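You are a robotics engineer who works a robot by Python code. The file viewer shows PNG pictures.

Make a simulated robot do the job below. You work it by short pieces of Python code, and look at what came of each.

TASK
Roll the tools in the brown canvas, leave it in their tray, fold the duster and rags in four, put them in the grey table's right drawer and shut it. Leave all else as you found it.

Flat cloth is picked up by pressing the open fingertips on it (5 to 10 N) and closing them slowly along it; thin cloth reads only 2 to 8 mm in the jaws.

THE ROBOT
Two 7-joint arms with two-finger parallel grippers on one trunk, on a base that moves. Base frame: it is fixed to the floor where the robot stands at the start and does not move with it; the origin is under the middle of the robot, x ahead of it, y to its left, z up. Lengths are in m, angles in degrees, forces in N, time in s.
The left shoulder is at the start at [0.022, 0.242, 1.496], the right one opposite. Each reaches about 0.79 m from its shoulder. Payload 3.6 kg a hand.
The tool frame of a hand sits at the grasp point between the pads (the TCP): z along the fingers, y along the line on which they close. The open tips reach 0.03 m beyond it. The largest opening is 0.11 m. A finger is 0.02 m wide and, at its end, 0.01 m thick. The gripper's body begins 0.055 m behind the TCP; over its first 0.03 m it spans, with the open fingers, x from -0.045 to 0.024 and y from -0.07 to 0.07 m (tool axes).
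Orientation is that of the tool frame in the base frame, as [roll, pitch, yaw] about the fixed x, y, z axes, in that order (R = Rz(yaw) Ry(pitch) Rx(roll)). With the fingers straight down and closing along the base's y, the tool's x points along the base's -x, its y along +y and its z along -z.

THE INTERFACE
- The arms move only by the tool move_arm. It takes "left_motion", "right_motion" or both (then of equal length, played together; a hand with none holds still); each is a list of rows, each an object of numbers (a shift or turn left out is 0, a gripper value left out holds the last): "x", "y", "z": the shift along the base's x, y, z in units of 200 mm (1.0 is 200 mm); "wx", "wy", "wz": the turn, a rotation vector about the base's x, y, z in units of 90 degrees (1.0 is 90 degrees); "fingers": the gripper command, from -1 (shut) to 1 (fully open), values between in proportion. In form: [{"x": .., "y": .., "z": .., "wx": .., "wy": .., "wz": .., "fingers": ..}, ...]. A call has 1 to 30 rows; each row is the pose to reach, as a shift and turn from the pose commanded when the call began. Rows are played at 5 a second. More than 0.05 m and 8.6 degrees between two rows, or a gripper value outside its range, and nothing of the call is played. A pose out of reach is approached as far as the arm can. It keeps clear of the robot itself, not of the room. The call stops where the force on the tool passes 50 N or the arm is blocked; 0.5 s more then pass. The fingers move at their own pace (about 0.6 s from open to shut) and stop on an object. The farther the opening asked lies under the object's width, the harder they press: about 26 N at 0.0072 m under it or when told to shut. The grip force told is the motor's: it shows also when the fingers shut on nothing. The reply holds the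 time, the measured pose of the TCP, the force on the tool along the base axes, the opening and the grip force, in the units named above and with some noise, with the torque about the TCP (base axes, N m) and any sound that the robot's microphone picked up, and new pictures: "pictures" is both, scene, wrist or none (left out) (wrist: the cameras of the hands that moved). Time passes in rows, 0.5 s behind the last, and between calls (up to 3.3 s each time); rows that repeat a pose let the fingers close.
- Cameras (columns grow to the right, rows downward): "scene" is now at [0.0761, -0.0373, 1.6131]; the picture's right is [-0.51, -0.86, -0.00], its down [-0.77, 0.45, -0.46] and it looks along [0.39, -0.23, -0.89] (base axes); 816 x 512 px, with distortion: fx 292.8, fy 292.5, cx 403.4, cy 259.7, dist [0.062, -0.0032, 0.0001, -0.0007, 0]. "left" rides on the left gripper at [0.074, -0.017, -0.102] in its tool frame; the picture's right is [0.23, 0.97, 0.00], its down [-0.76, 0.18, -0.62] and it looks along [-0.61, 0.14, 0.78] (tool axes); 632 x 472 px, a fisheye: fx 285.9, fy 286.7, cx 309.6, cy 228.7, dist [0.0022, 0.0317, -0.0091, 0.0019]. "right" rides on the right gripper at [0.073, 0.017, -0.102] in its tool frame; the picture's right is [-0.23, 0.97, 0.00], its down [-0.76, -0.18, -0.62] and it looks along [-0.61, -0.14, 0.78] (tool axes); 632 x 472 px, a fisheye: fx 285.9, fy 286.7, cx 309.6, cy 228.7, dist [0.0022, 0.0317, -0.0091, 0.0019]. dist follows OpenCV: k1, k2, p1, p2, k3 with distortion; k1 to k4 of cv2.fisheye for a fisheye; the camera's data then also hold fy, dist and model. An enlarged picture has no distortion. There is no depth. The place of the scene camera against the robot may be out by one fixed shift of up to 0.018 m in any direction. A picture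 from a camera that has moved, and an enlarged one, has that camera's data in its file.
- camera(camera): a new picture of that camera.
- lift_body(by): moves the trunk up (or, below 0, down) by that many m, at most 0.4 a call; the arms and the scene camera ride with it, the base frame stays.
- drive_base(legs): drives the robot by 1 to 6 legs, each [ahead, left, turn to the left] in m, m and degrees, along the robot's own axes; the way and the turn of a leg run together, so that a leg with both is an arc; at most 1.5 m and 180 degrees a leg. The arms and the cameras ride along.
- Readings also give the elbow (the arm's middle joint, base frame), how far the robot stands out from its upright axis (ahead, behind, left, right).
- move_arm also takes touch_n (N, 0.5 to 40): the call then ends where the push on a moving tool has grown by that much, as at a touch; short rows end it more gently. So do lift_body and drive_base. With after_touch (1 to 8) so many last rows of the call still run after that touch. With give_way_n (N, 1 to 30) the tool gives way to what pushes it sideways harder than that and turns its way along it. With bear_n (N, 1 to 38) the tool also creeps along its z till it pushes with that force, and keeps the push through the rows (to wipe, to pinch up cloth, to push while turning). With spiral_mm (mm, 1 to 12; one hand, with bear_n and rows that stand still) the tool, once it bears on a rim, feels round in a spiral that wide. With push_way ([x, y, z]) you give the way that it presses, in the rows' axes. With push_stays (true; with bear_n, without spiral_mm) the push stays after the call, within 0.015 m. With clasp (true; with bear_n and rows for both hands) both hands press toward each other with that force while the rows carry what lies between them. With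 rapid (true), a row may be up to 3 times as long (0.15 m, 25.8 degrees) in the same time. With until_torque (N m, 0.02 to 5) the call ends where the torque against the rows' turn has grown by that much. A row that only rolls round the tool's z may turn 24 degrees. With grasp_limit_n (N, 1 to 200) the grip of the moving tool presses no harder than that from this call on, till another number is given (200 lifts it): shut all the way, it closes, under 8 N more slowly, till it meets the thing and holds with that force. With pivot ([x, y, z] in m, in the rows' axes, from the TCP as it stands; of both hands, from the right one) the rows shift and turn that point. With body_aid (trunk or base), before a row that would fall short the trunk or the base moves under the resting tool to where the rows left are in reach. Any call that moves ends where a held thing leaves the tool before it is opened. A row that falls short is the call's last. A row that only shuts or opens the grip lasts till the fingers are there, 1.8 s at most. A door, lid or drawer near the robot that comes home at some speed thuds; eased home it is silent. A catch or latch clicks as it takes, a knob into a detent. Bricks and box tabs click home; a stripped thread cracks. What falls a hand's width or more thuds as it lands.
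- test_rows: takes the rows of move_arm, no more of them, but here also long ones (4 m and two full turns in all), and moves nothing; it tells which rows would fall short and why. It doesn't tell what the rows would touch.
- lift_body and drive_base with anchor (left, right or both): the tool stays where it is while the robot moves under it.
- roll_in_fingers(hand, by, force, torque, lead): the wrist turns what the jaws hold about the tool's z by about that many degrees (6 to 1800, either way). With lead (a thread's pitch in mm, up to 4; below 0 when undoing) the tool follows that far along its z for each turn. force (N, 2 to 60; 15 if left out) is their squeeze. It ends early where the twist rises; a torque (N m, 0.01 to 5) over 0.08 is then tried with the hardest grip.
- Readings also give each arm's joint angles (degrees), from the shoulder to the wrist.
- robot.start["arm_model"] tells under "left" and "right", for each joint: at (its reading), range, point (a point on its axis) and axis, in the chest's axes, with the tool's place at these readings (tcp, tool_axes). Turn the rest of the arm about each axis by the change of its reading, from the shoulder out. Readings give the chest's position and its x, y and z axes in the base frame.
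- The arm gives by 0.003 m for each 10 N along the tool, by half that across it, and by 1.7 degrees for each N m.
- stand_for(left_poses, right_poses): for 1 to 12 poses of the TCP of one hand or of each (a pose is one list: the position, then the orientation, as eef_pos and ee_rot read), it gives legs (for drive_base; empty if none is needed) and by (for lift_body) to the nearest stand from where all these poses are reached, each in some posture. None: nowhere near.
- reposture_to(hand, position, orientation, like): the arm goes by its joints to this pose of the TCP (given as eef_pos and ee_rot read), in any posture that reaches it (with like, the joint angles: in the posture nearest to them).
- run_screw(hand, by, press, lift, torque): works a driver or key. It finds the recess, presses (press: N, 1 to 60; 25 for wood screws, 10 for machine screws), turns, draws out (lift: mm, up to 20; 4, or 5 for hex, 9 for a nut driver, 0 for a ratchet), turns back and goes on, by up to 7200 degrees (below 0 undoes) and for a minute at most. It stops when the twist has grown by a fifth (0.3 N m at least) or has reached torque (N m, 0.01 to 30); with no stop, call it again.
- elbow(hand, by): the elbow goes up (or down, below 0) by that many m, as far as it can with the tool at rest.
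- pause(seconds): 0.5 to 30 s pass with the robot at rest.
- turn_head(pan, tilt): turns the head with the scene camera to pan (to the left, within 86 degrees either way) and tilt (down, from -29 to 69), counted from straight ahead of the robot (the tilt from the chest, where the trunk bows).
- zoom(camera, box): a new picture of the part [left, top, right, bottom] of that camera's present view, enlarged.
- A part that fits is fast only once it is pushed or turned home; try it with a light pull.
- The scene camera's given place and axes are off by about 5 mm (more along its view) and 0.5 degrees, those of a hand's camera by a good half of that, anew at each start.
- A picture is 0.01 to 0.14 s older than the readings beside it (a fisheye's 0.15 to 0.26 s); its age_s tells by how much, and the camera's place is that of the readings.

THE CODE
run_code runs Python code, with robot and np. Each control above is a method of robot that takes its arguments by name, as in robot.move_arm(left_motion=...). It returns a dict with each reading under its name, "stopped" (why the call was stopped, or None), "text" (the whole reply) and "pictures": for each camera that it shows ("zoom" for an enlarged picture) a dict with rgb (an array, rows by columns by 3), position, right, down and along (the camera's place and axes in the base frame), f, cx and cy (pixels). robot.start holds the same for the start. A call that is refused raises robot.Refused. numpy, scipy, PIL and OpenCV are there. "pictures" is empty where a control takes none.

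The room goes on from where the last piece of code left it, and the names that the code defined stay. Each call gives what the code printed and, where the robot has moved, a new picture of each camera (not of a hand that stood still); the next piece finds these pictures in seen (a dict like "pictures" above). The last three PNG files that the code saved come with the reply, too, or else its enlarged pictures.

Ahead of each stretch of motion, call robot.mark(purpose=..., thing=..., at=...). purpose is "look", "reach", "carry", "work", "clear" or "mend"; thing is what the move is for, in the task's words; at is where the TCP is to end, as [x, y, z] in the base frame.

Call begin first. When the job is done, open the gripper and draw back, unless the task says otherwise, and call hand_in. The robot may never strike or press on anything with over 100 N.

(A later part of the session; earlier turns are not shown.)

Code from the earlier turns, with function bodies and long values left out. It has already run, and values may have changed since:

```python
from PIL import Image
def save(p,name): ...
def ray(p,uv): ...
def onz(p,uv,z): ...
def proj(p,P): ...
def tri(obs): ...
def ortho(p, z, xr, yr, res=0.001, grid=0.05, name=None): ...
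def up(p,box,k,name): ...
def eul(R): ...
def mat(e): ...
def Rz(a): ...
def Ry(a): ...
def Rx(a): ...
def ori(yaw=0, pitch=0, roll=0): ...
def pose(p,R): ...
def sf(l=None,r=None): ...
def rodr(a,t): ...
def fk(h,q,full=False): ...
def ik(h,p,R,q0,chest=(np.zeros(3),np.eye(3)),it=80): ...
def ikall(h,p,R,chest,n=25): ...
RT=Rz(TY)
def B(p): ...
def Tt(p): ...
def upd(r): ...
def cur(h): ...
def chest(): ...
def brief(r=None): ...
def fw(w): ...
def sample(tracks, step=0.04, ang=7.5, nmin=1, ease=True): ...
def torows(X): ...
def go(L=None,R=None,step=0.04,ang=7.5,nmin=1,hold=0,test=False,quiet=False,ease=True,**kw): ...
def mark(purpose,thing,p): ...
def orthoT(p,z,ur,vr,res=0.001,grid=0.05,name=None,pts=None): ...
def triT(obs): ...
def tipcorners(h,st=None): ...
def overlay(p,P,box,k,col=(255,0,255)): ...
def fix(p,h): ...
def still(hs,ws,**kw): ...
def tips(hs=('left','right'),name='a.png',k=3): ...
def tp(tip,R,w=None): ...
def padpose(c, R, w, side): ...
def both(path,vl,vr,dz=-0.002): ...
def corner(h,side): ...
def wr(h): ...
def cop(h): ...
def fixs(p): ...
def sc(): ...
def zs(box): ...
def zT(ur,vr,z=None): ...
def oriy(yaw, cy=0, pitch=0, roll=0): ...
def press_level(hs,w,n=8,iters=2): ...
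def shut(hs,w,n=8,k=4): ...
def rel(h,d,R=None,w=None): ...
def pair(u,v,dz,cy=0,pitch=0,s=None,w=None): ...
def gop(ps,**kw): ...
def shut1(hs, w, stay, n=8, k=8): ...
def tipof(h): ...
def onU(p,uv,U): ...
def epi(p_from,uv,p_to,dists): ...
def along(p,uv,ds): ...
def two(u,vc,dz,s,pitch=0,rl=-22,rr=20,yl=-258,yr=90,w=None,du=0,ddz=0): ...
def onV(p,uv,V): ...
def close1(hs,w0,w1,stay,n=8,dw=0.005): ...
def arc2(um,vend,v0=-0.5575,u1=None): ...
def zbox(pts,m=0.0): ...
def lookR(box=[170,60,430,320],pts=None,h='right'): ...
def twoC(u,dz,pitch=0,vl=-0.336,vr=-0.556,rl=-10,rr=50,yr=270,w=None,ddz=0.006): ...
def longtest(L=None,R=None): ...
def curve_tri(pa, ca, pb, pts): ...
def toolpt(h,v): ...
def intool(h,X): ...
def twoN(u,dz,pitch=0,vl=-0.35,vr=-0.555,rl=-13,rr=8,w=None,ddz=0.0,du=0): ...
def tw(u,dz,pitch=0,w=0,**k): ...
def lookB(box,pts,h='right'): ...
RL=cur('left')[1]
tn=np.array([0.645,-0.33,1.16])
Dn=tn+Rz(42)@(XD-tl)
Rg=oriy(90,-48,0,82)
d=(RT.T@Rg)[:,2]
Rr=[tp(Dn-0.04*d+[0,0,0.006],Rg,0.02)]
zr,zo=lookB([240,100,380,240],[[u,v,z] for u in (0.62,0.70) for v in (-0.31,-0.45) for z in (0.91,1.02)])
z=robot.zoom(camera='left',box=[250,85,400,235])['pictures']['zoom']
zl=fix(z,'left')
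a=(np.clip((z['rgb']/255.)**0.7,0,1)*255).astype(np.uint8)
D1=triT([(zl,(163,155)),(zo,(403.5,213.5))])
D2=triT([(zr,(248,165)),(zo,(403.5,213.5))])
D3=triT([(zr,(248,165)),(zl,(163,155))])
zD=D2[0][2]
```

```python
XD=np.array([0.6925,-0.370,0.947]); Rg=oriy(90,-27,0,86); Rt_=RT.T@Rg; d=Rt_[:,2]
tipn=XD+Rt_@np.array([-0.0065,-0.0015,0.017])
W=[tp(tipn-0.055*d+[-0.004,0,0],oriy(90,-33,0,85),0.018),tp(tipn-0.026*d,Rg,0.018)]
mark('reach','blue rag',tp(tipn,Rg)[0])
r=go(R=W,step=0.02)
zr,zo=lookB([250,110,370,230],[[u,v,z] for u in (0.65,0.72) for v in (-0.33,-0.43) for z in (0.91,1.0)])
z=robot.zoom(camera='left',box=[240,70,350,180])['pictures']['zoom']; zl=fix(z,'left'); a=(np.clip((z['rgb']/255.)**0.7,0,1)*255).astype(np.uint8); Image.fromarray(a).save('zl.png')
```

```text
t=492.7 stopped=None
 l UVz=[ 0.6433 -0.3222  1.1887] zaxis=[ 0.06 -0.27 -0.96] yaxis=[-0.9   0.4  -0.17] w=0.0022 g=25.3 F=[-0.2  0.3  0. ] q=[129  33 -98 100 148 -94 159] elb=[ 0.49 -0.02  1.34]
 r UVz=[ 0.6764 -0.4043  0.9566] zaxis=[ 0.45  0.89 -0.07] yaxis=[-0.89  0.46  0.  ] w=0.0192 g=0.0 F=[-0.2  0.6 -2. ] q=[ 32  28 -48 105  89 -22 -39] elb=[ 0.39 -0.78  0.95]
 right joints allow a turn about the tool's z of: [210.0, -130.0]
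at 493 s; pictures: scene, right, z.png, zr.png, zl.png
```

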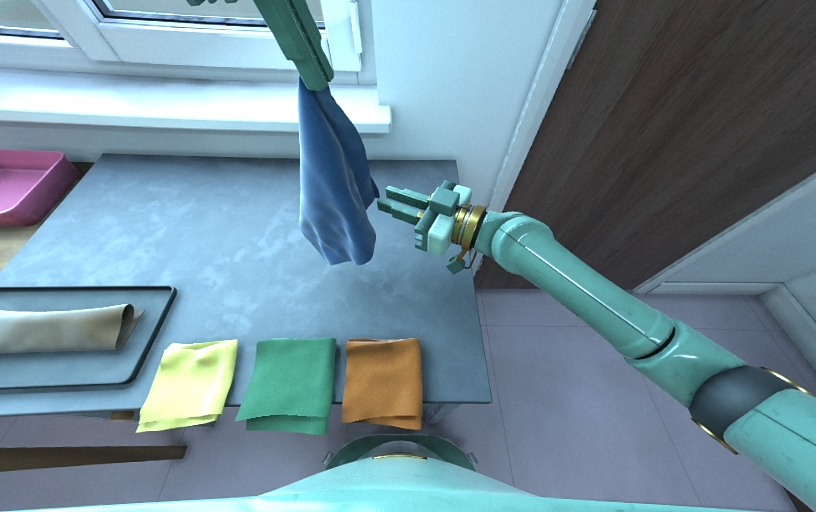

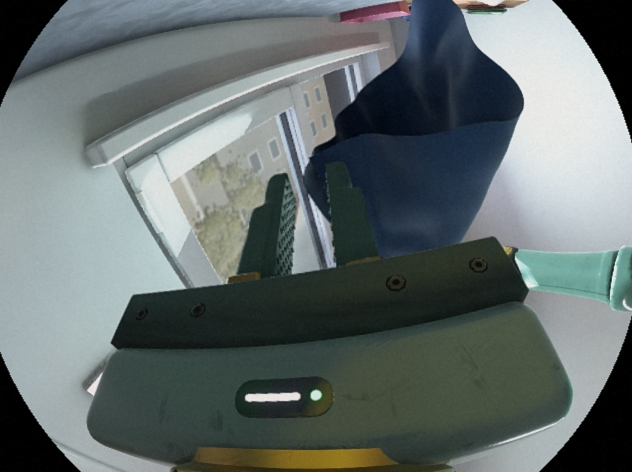

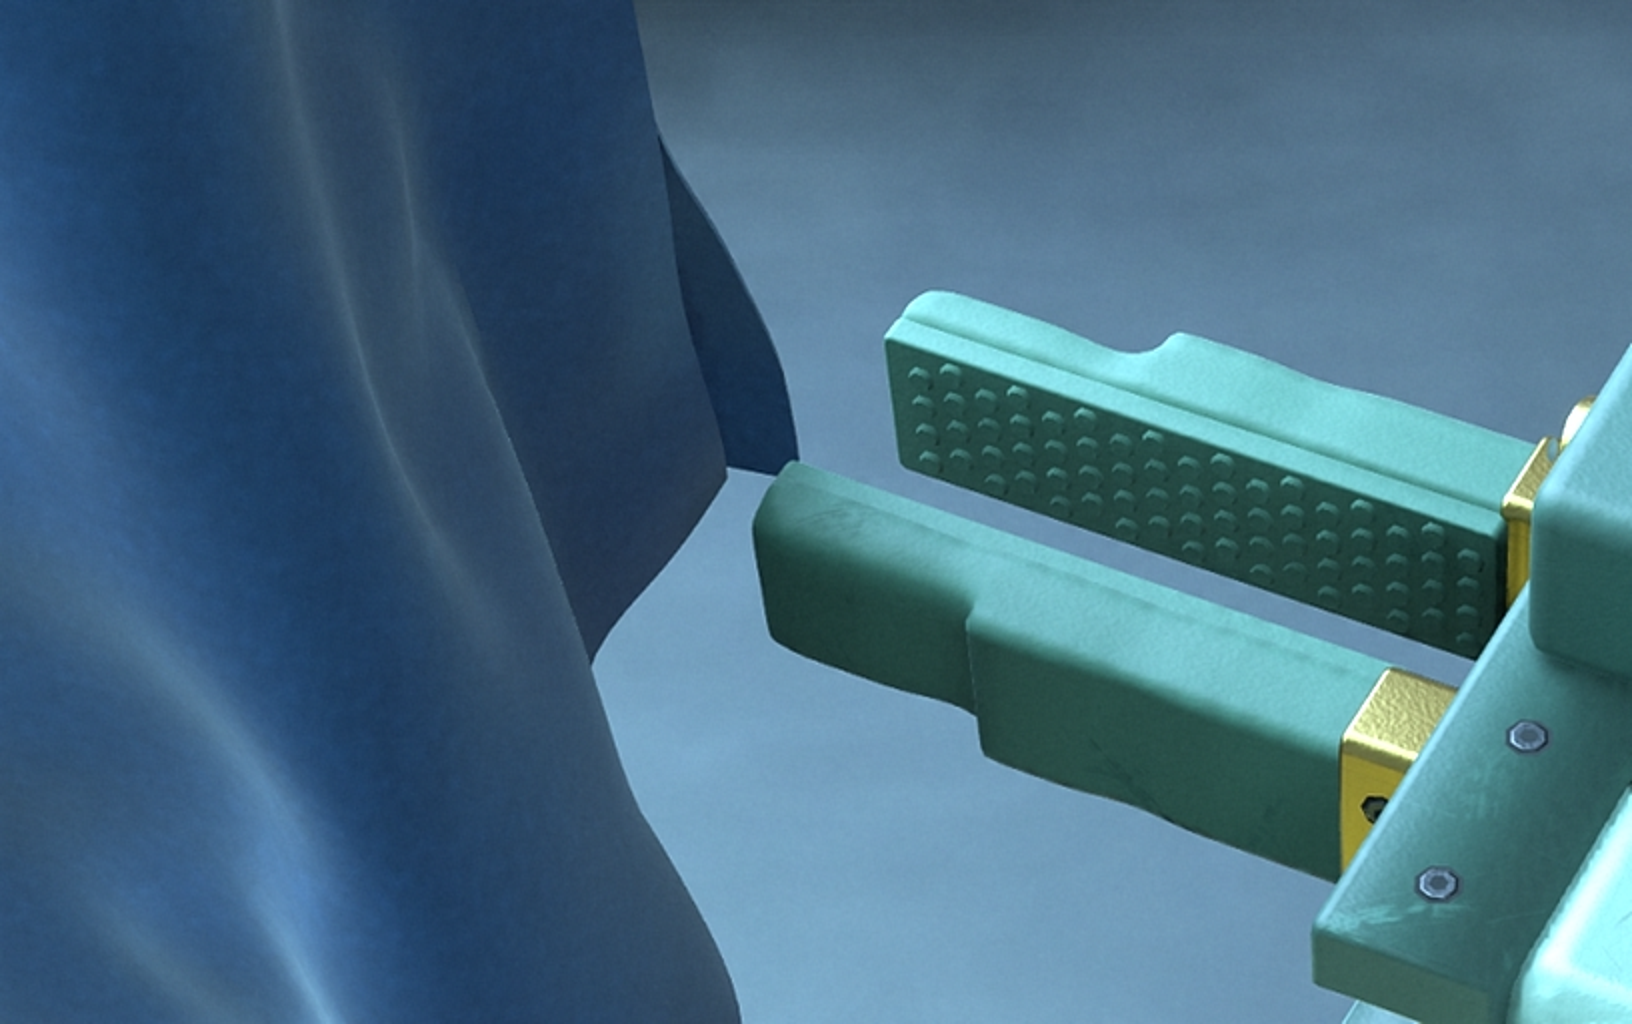

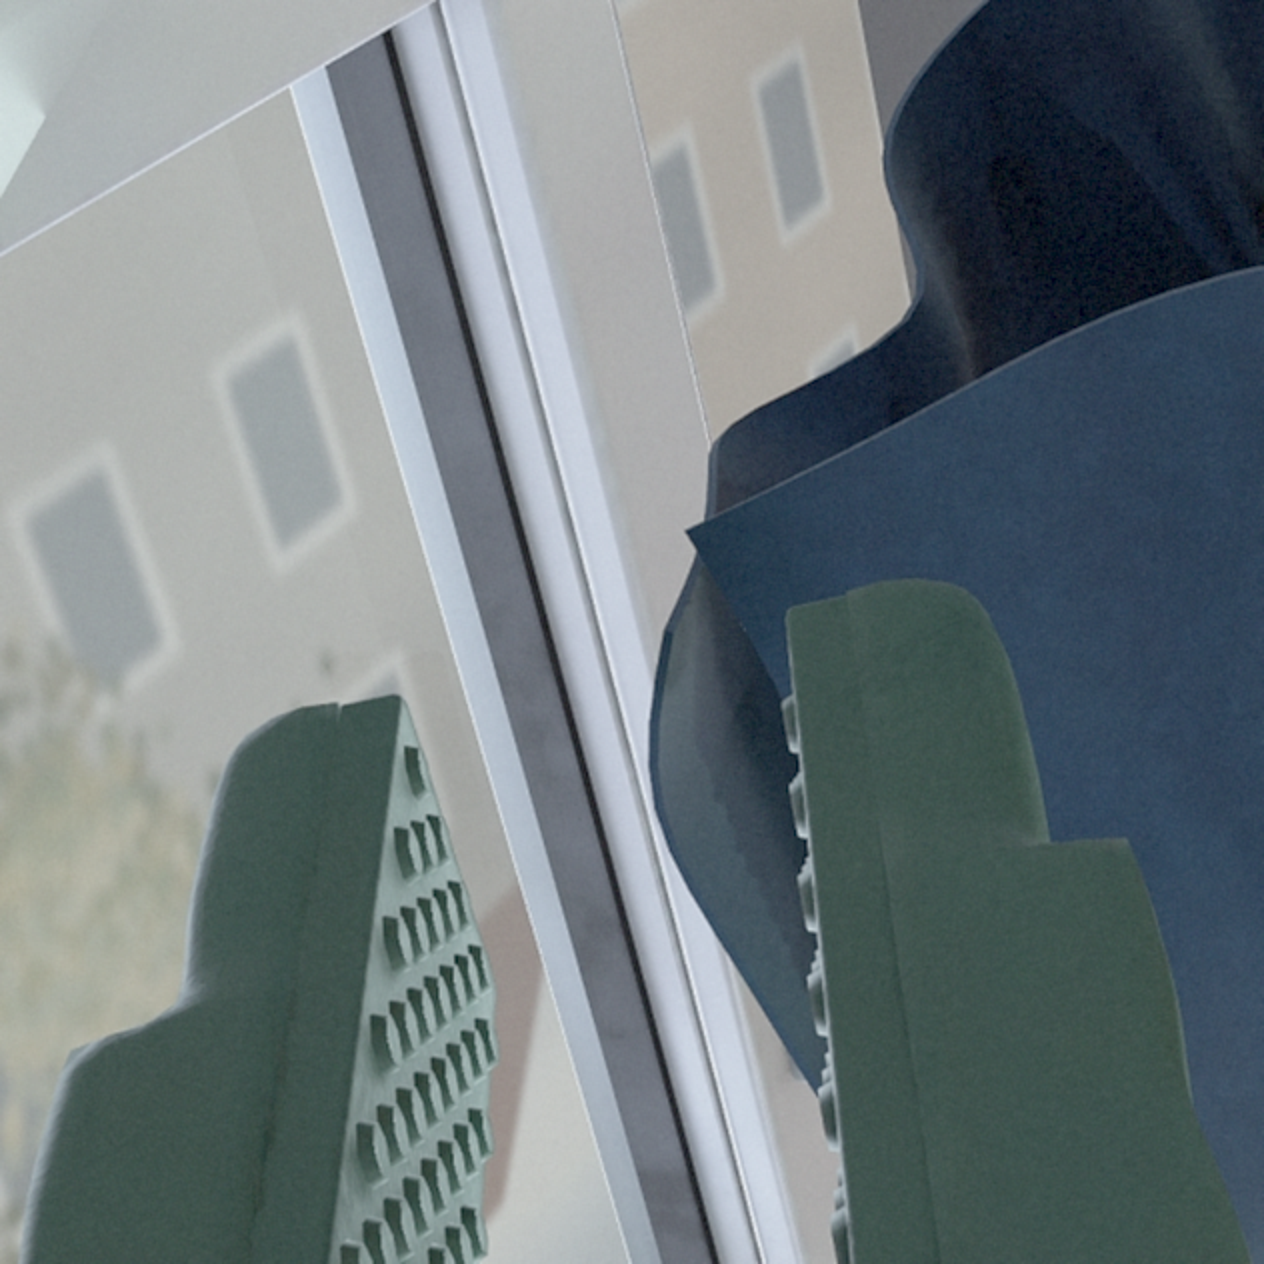

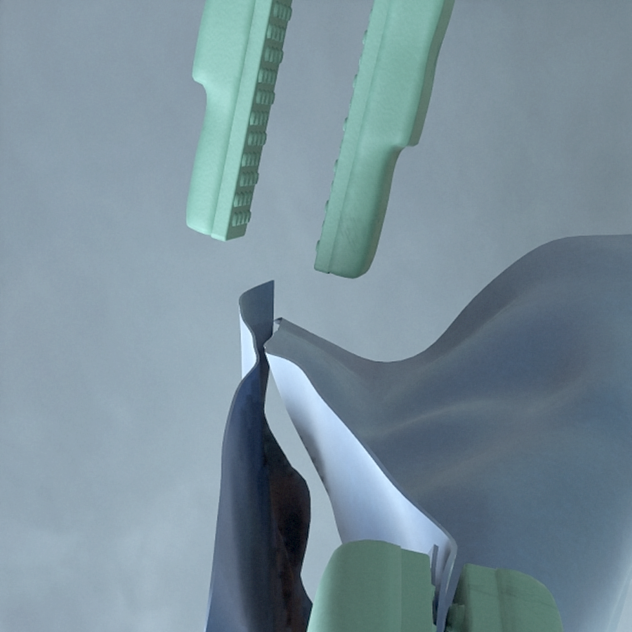

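```python
g=tp(toolpt('right',[0,-0.001,0.026]),Rg,0.018)
r=go(R=[g],step=0.007,quiet=True)
zr,zo=lookB([250,110,370,230],[[u,v,z] for u in (0.65,0.72) for v in (-0.33,-0.43) for z in (0.91,1.0)])
z=robot.zoom(camera='left',box=[245,85,335,175])['pictures']['zoom']; zl=fix(z,'left'); a=(np.clip((z['rgb']/255.)**0.7,0,1)*255).astype(np.uint8); Image.fromarray(a).resize((1264,1264),Image.BICUBIC).save('zl.png')
```

```text
at 495 s; pictures: scene, right, z.png, zr.png, zl.png
```

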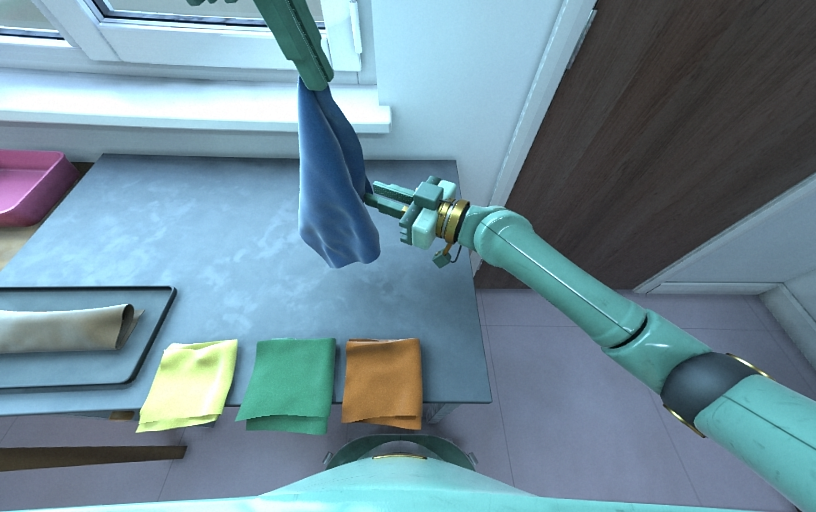

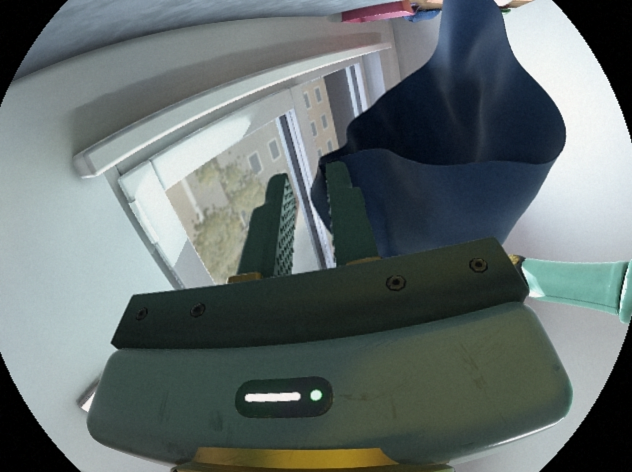

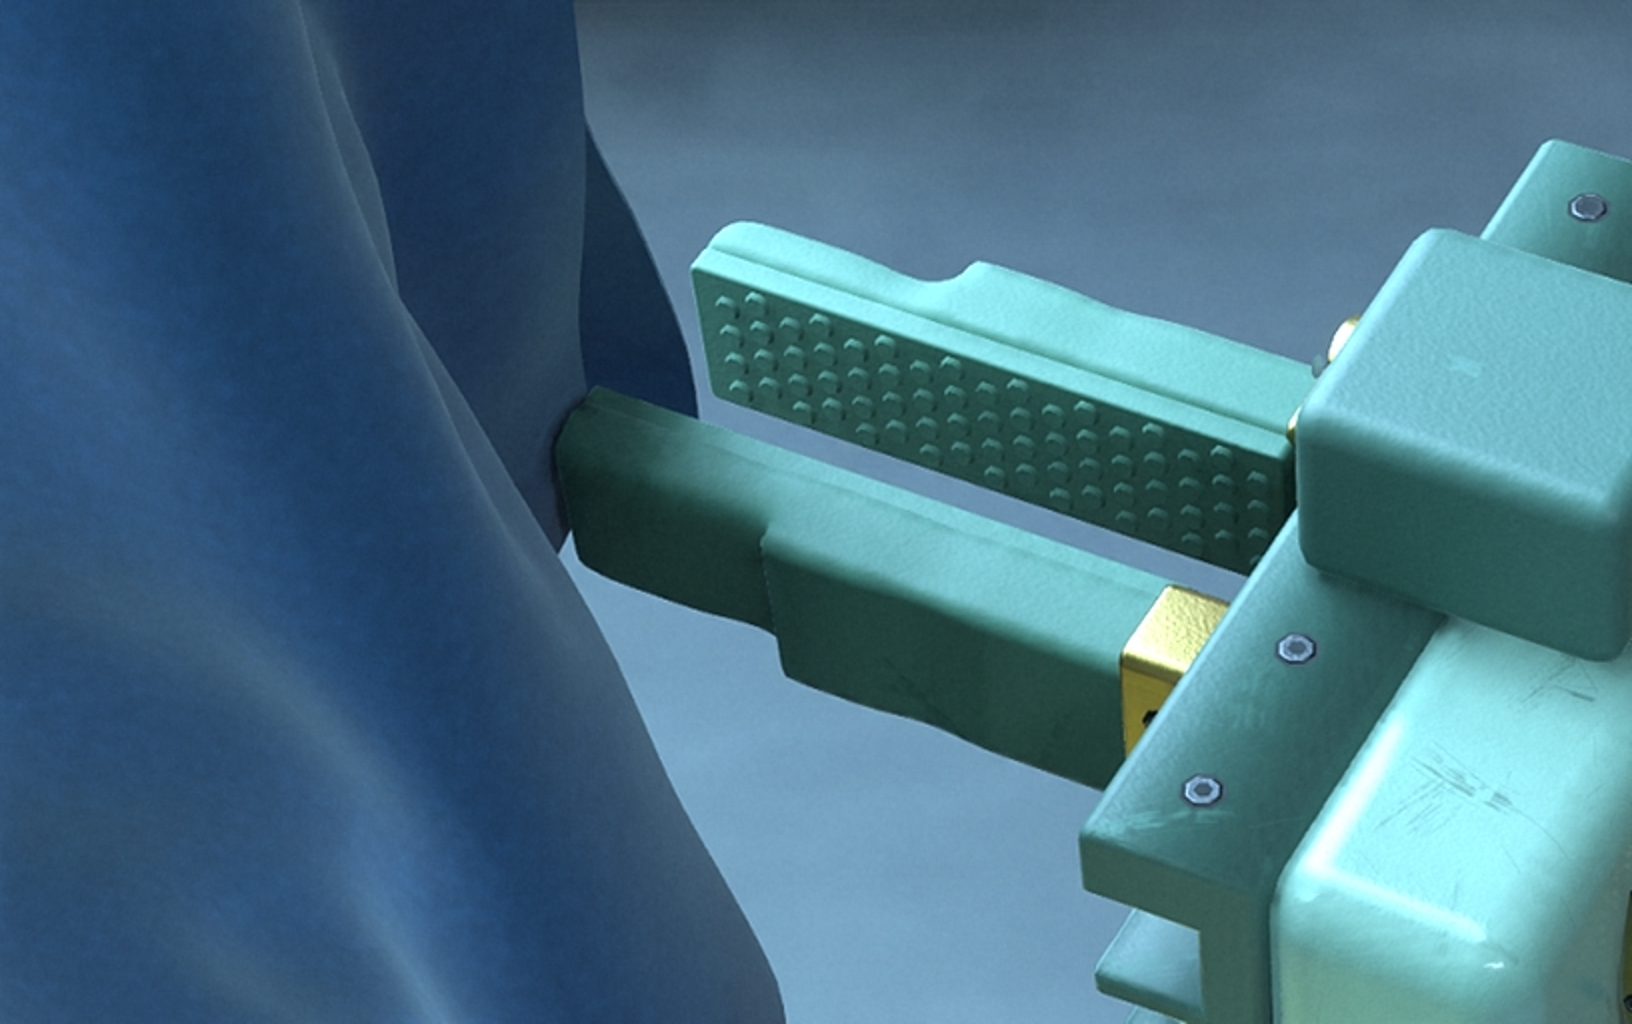

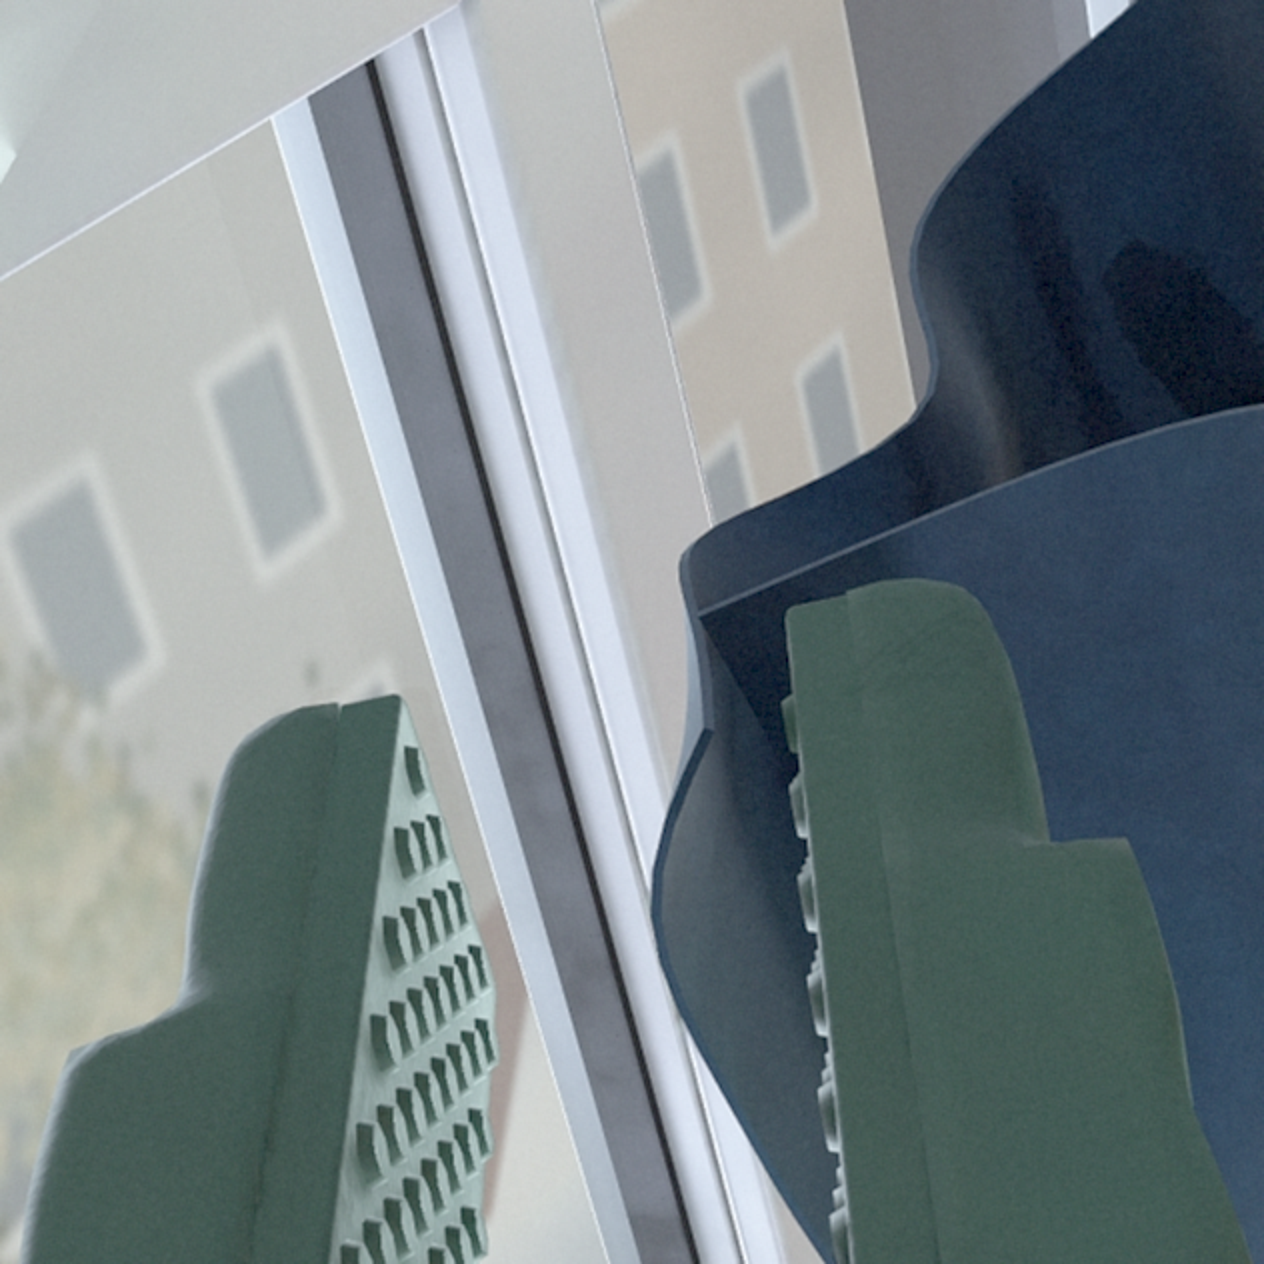

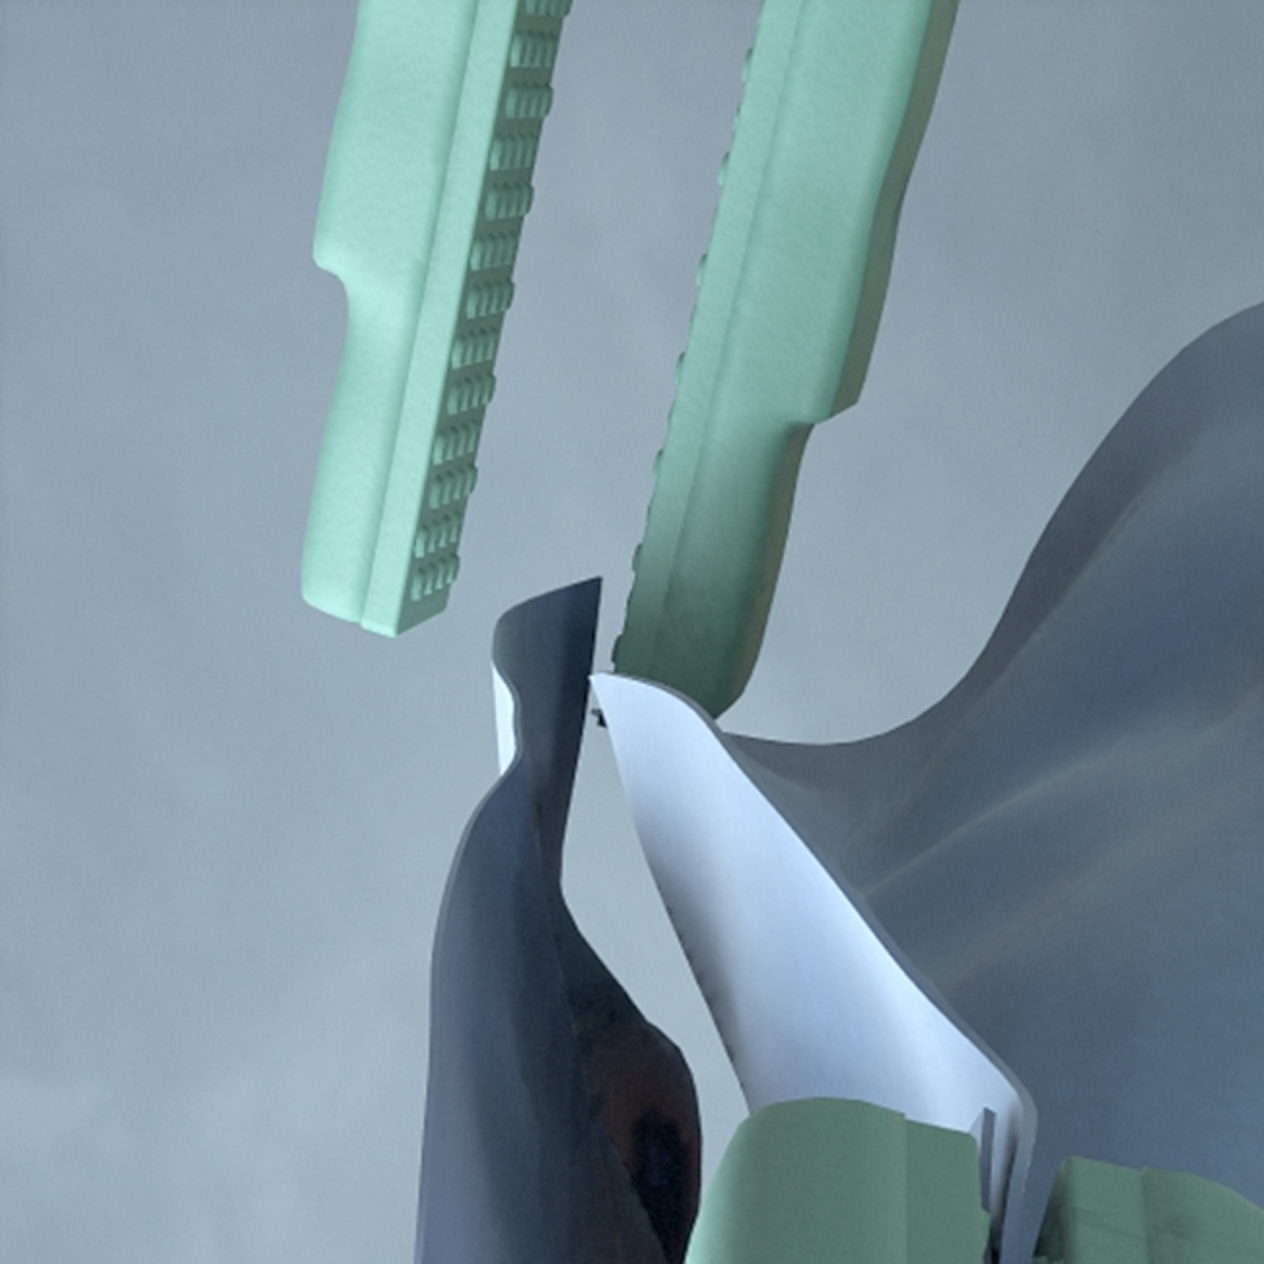

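```python
g=tp(toolpt('right',[0,0.001,0.012]),Rg,0.018)
r=go(R=[g],step=0.007,quiet=True)
zr,zo=lookB([250,110,370,230],[[u,v,z] for u in (0.65,0.72) for v in (-0.32,-0.42) for z in (0.91,1.0)])
z=robot.zoom(camera='left',box=[245,85,335,175])['pictures']['zoom']; zl=fix(z,'left'); a=(np.clip((z['rgb']/255.)**0.7,0,1)*255).astype(np.uint8); Image.fromarray(a).resize((1264,1264),Image.BICUBIC).save('zl.png')
```

```text
at 497 s; pictures: scene, right, z.png, zr.png, zl.png
```

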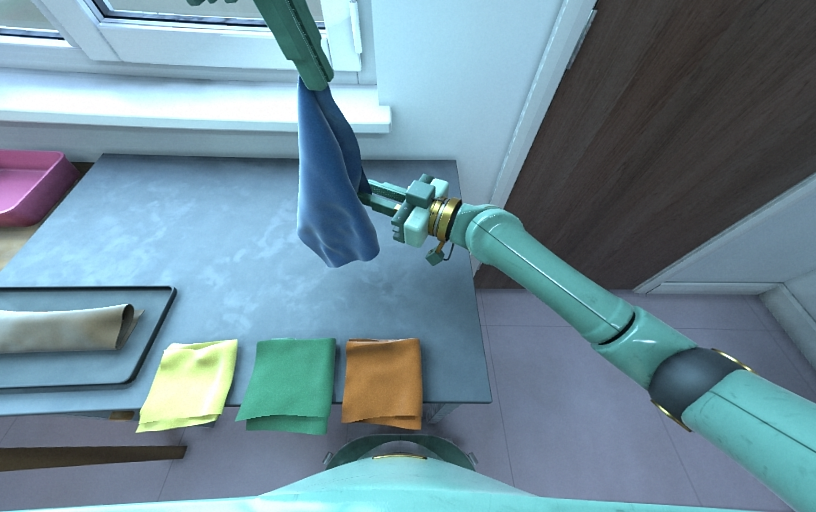

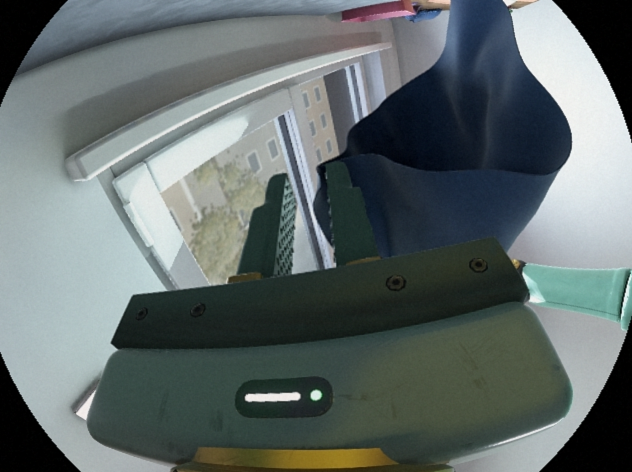

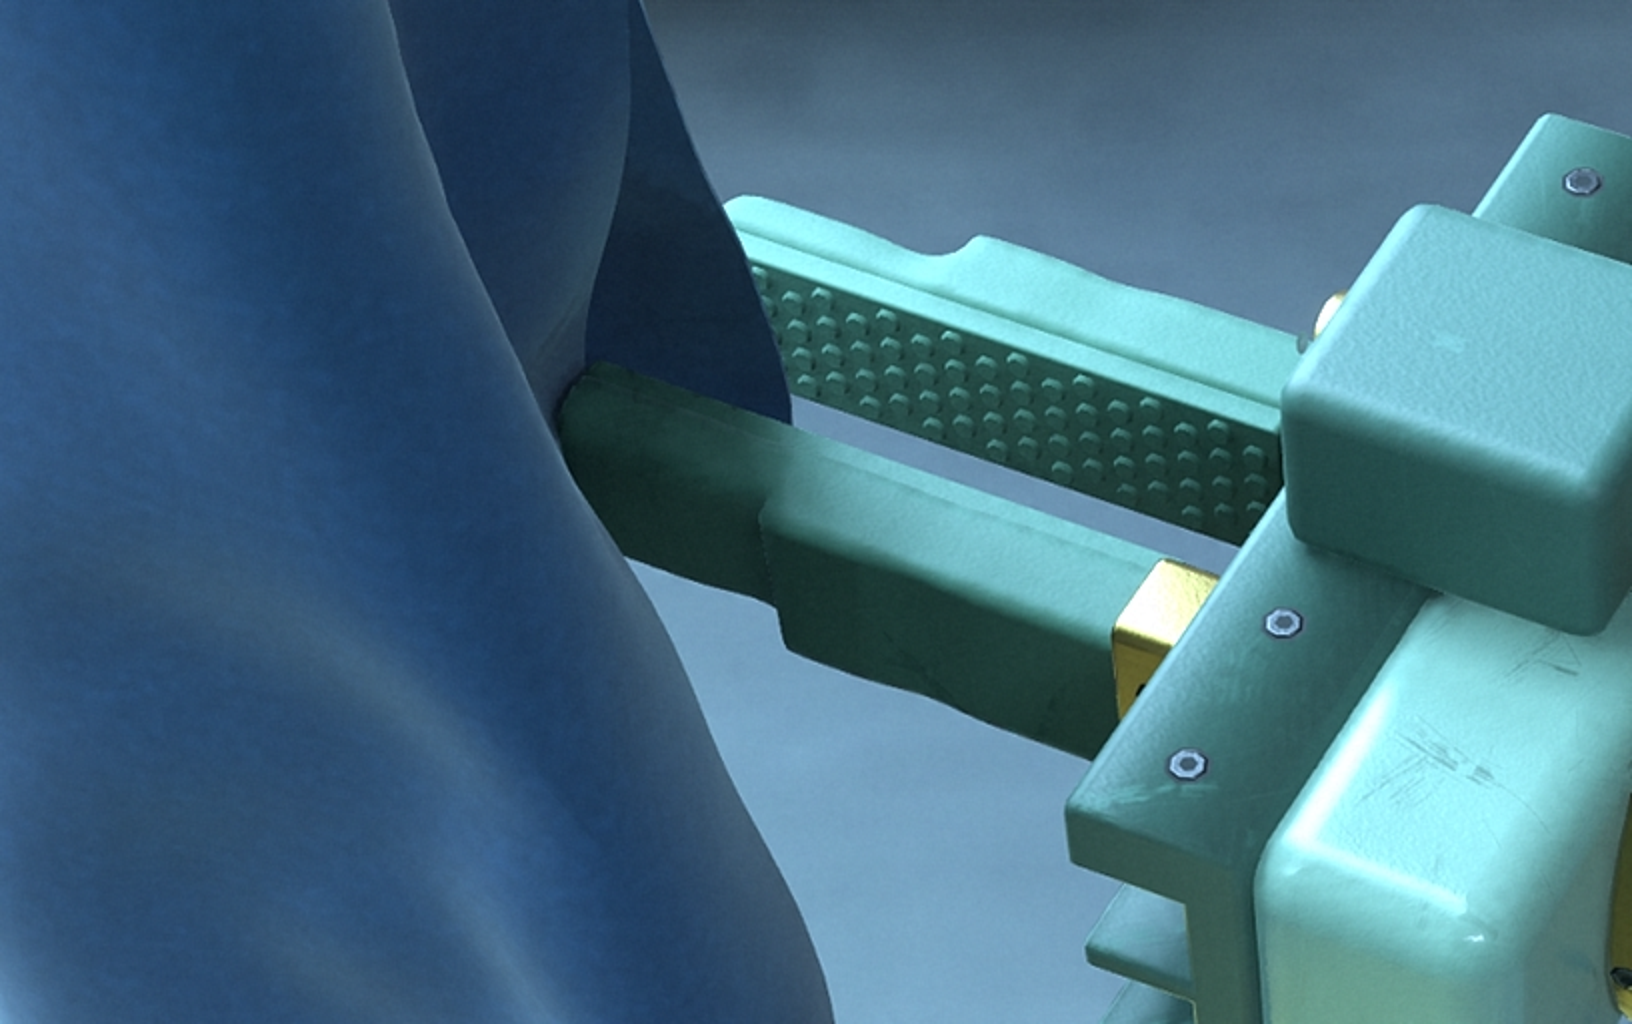

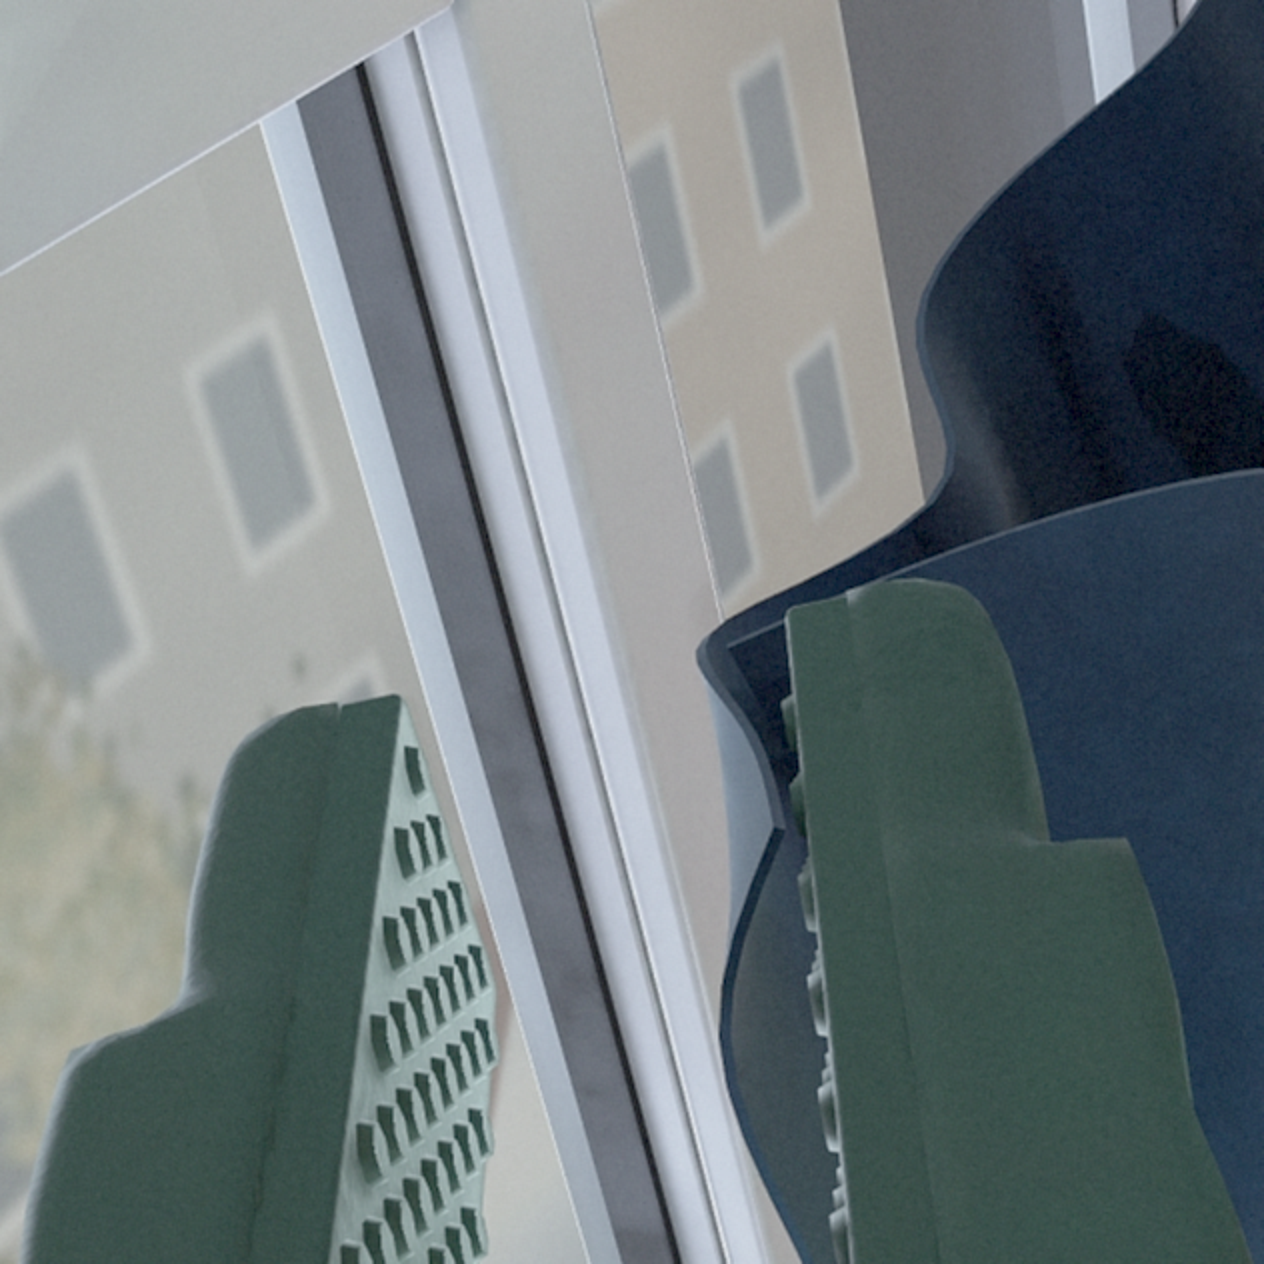

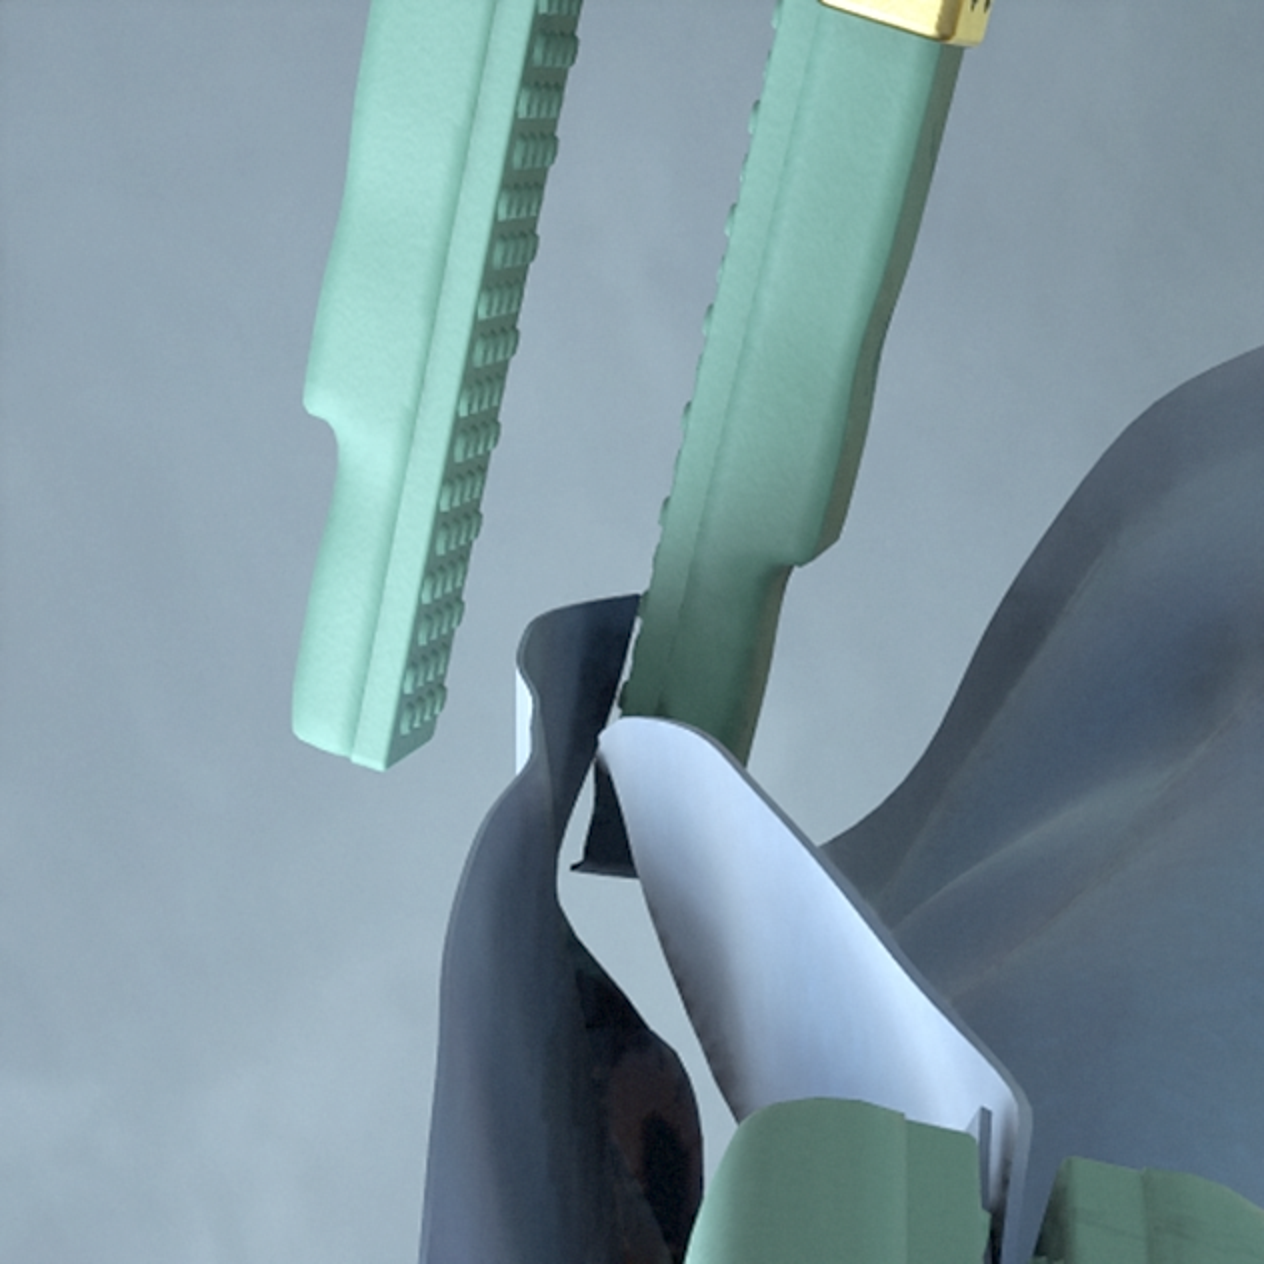

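```python
r=still(['right'],[0.011,0.004,0,0]); brief(r); print(tipof('left'),tipof('right'))
Rr=[tp([0.68,-0.40,1.005],oriy(90,-20,0,70),0),tp([0.645,-0.45,1.07],oriy(90,-10,0,50),0),tp([0.615,-0.455,1.125],oriy(90,-3,0,34),0),tp([0.60,-0.44,1.155],ori(90,0,25),0)]
Ll=[tp([0.635,-0.315,1.14],ori(25,-2,-18),0),tp([0.62,-0.295,1.11],ori(-15,-1,-24),0),tp([0.605,-0.295,1.08],ori(-55,0,-32),0),tp([0.60,-0.305,1.05],ori(-90,0,-42),0)]
t=go(L=Ll,R=Rr,test=True,step=0.025,ang=8.2)
```

```text
t=498.7 stopped=None
 l UVz=[ 0.6433 -0.3221  1.1887] zaxis=[ 0.06 -0.27 -0.96] yaxis=[-0.9   0.4  -0.17] w=0.0022 g=25.9 F=[-0.2  0.3  0. ] q=[129  33 -98 100 148 -94 159] elb=[ 0.49 -0.02  1.34]
 r UVz=[ 0.6937 -0.3703  0.9538] zaxis=[ 0.45  0.89 -0.07] yaxis=[-0.89  0.46 -0.01] w=0.0019 g=22.4 F=[-0.2  0.6 -1.8] q=[ 36  22 -49  99  84 -22 -38] elb=[ 0.41 -0.75  0.94]
 right joints allow a turn about the tool's z of: [210.0, -350.0]
[ 0.6451 -0.3301  1.1599] [ 0.7074 -0.3436  0.9516]
21 rows: every row is in reach
at 499 s; pictures: scene, right
```

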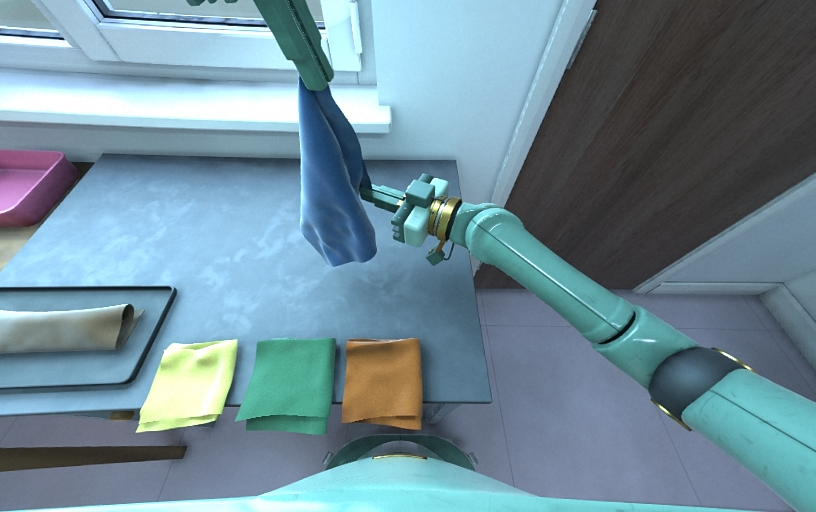

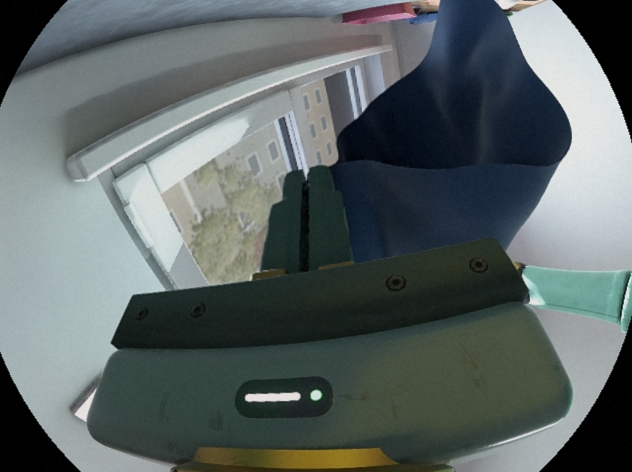

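```python
mark('work','blue rag',Rr[-1][0])
r=go(L=Ll,R=Rr,step=0.025,ang=8.2)
zo=zbox([[u,v,z] for u in (0.54,0.66) for v in (-0.24,-0.50) for z in (0.79,1.17)]); a=(np.clip((zo['rgb']/255.)**0.75,0,1)*255).astype(np.uint8); Image.fromarray(a).resize((1632,1024),Image.BICUBIC).save('z.png')
```

```text
t=503.5 stopped=None
 l UVz=[ 0.5995 -0.285   1.0726] zaxis=[ 0.   -0.67 -0.74] yaxis=[ 1.  0. -0.] w=0.0019 g=25.0 F=[-0.4 -0.1  0. ] q=[ 69  52 -51 121 128 -88  -1] elb=[0.44 0.06 1.11]
 r UVz=[ 0.6004 -0.454   1.1821] zaxis=[-0.01  0.43 -0.9 ] yaxis=[-1.   -0.    0.01] w=0.0019 g=22.5 F=[ 0.5  0.  -1. ] q=[ 105   32  -69  108  142 -105   24] elb=[ 0.53 -0.79  1.24]
 left joints allow a turn about the tool's z of: [220.0, -220.0] | right joints allow a turn about the tool's z of: [190.0, -240.0]
at 504 s; pictures: scene, right, left, z.png
```

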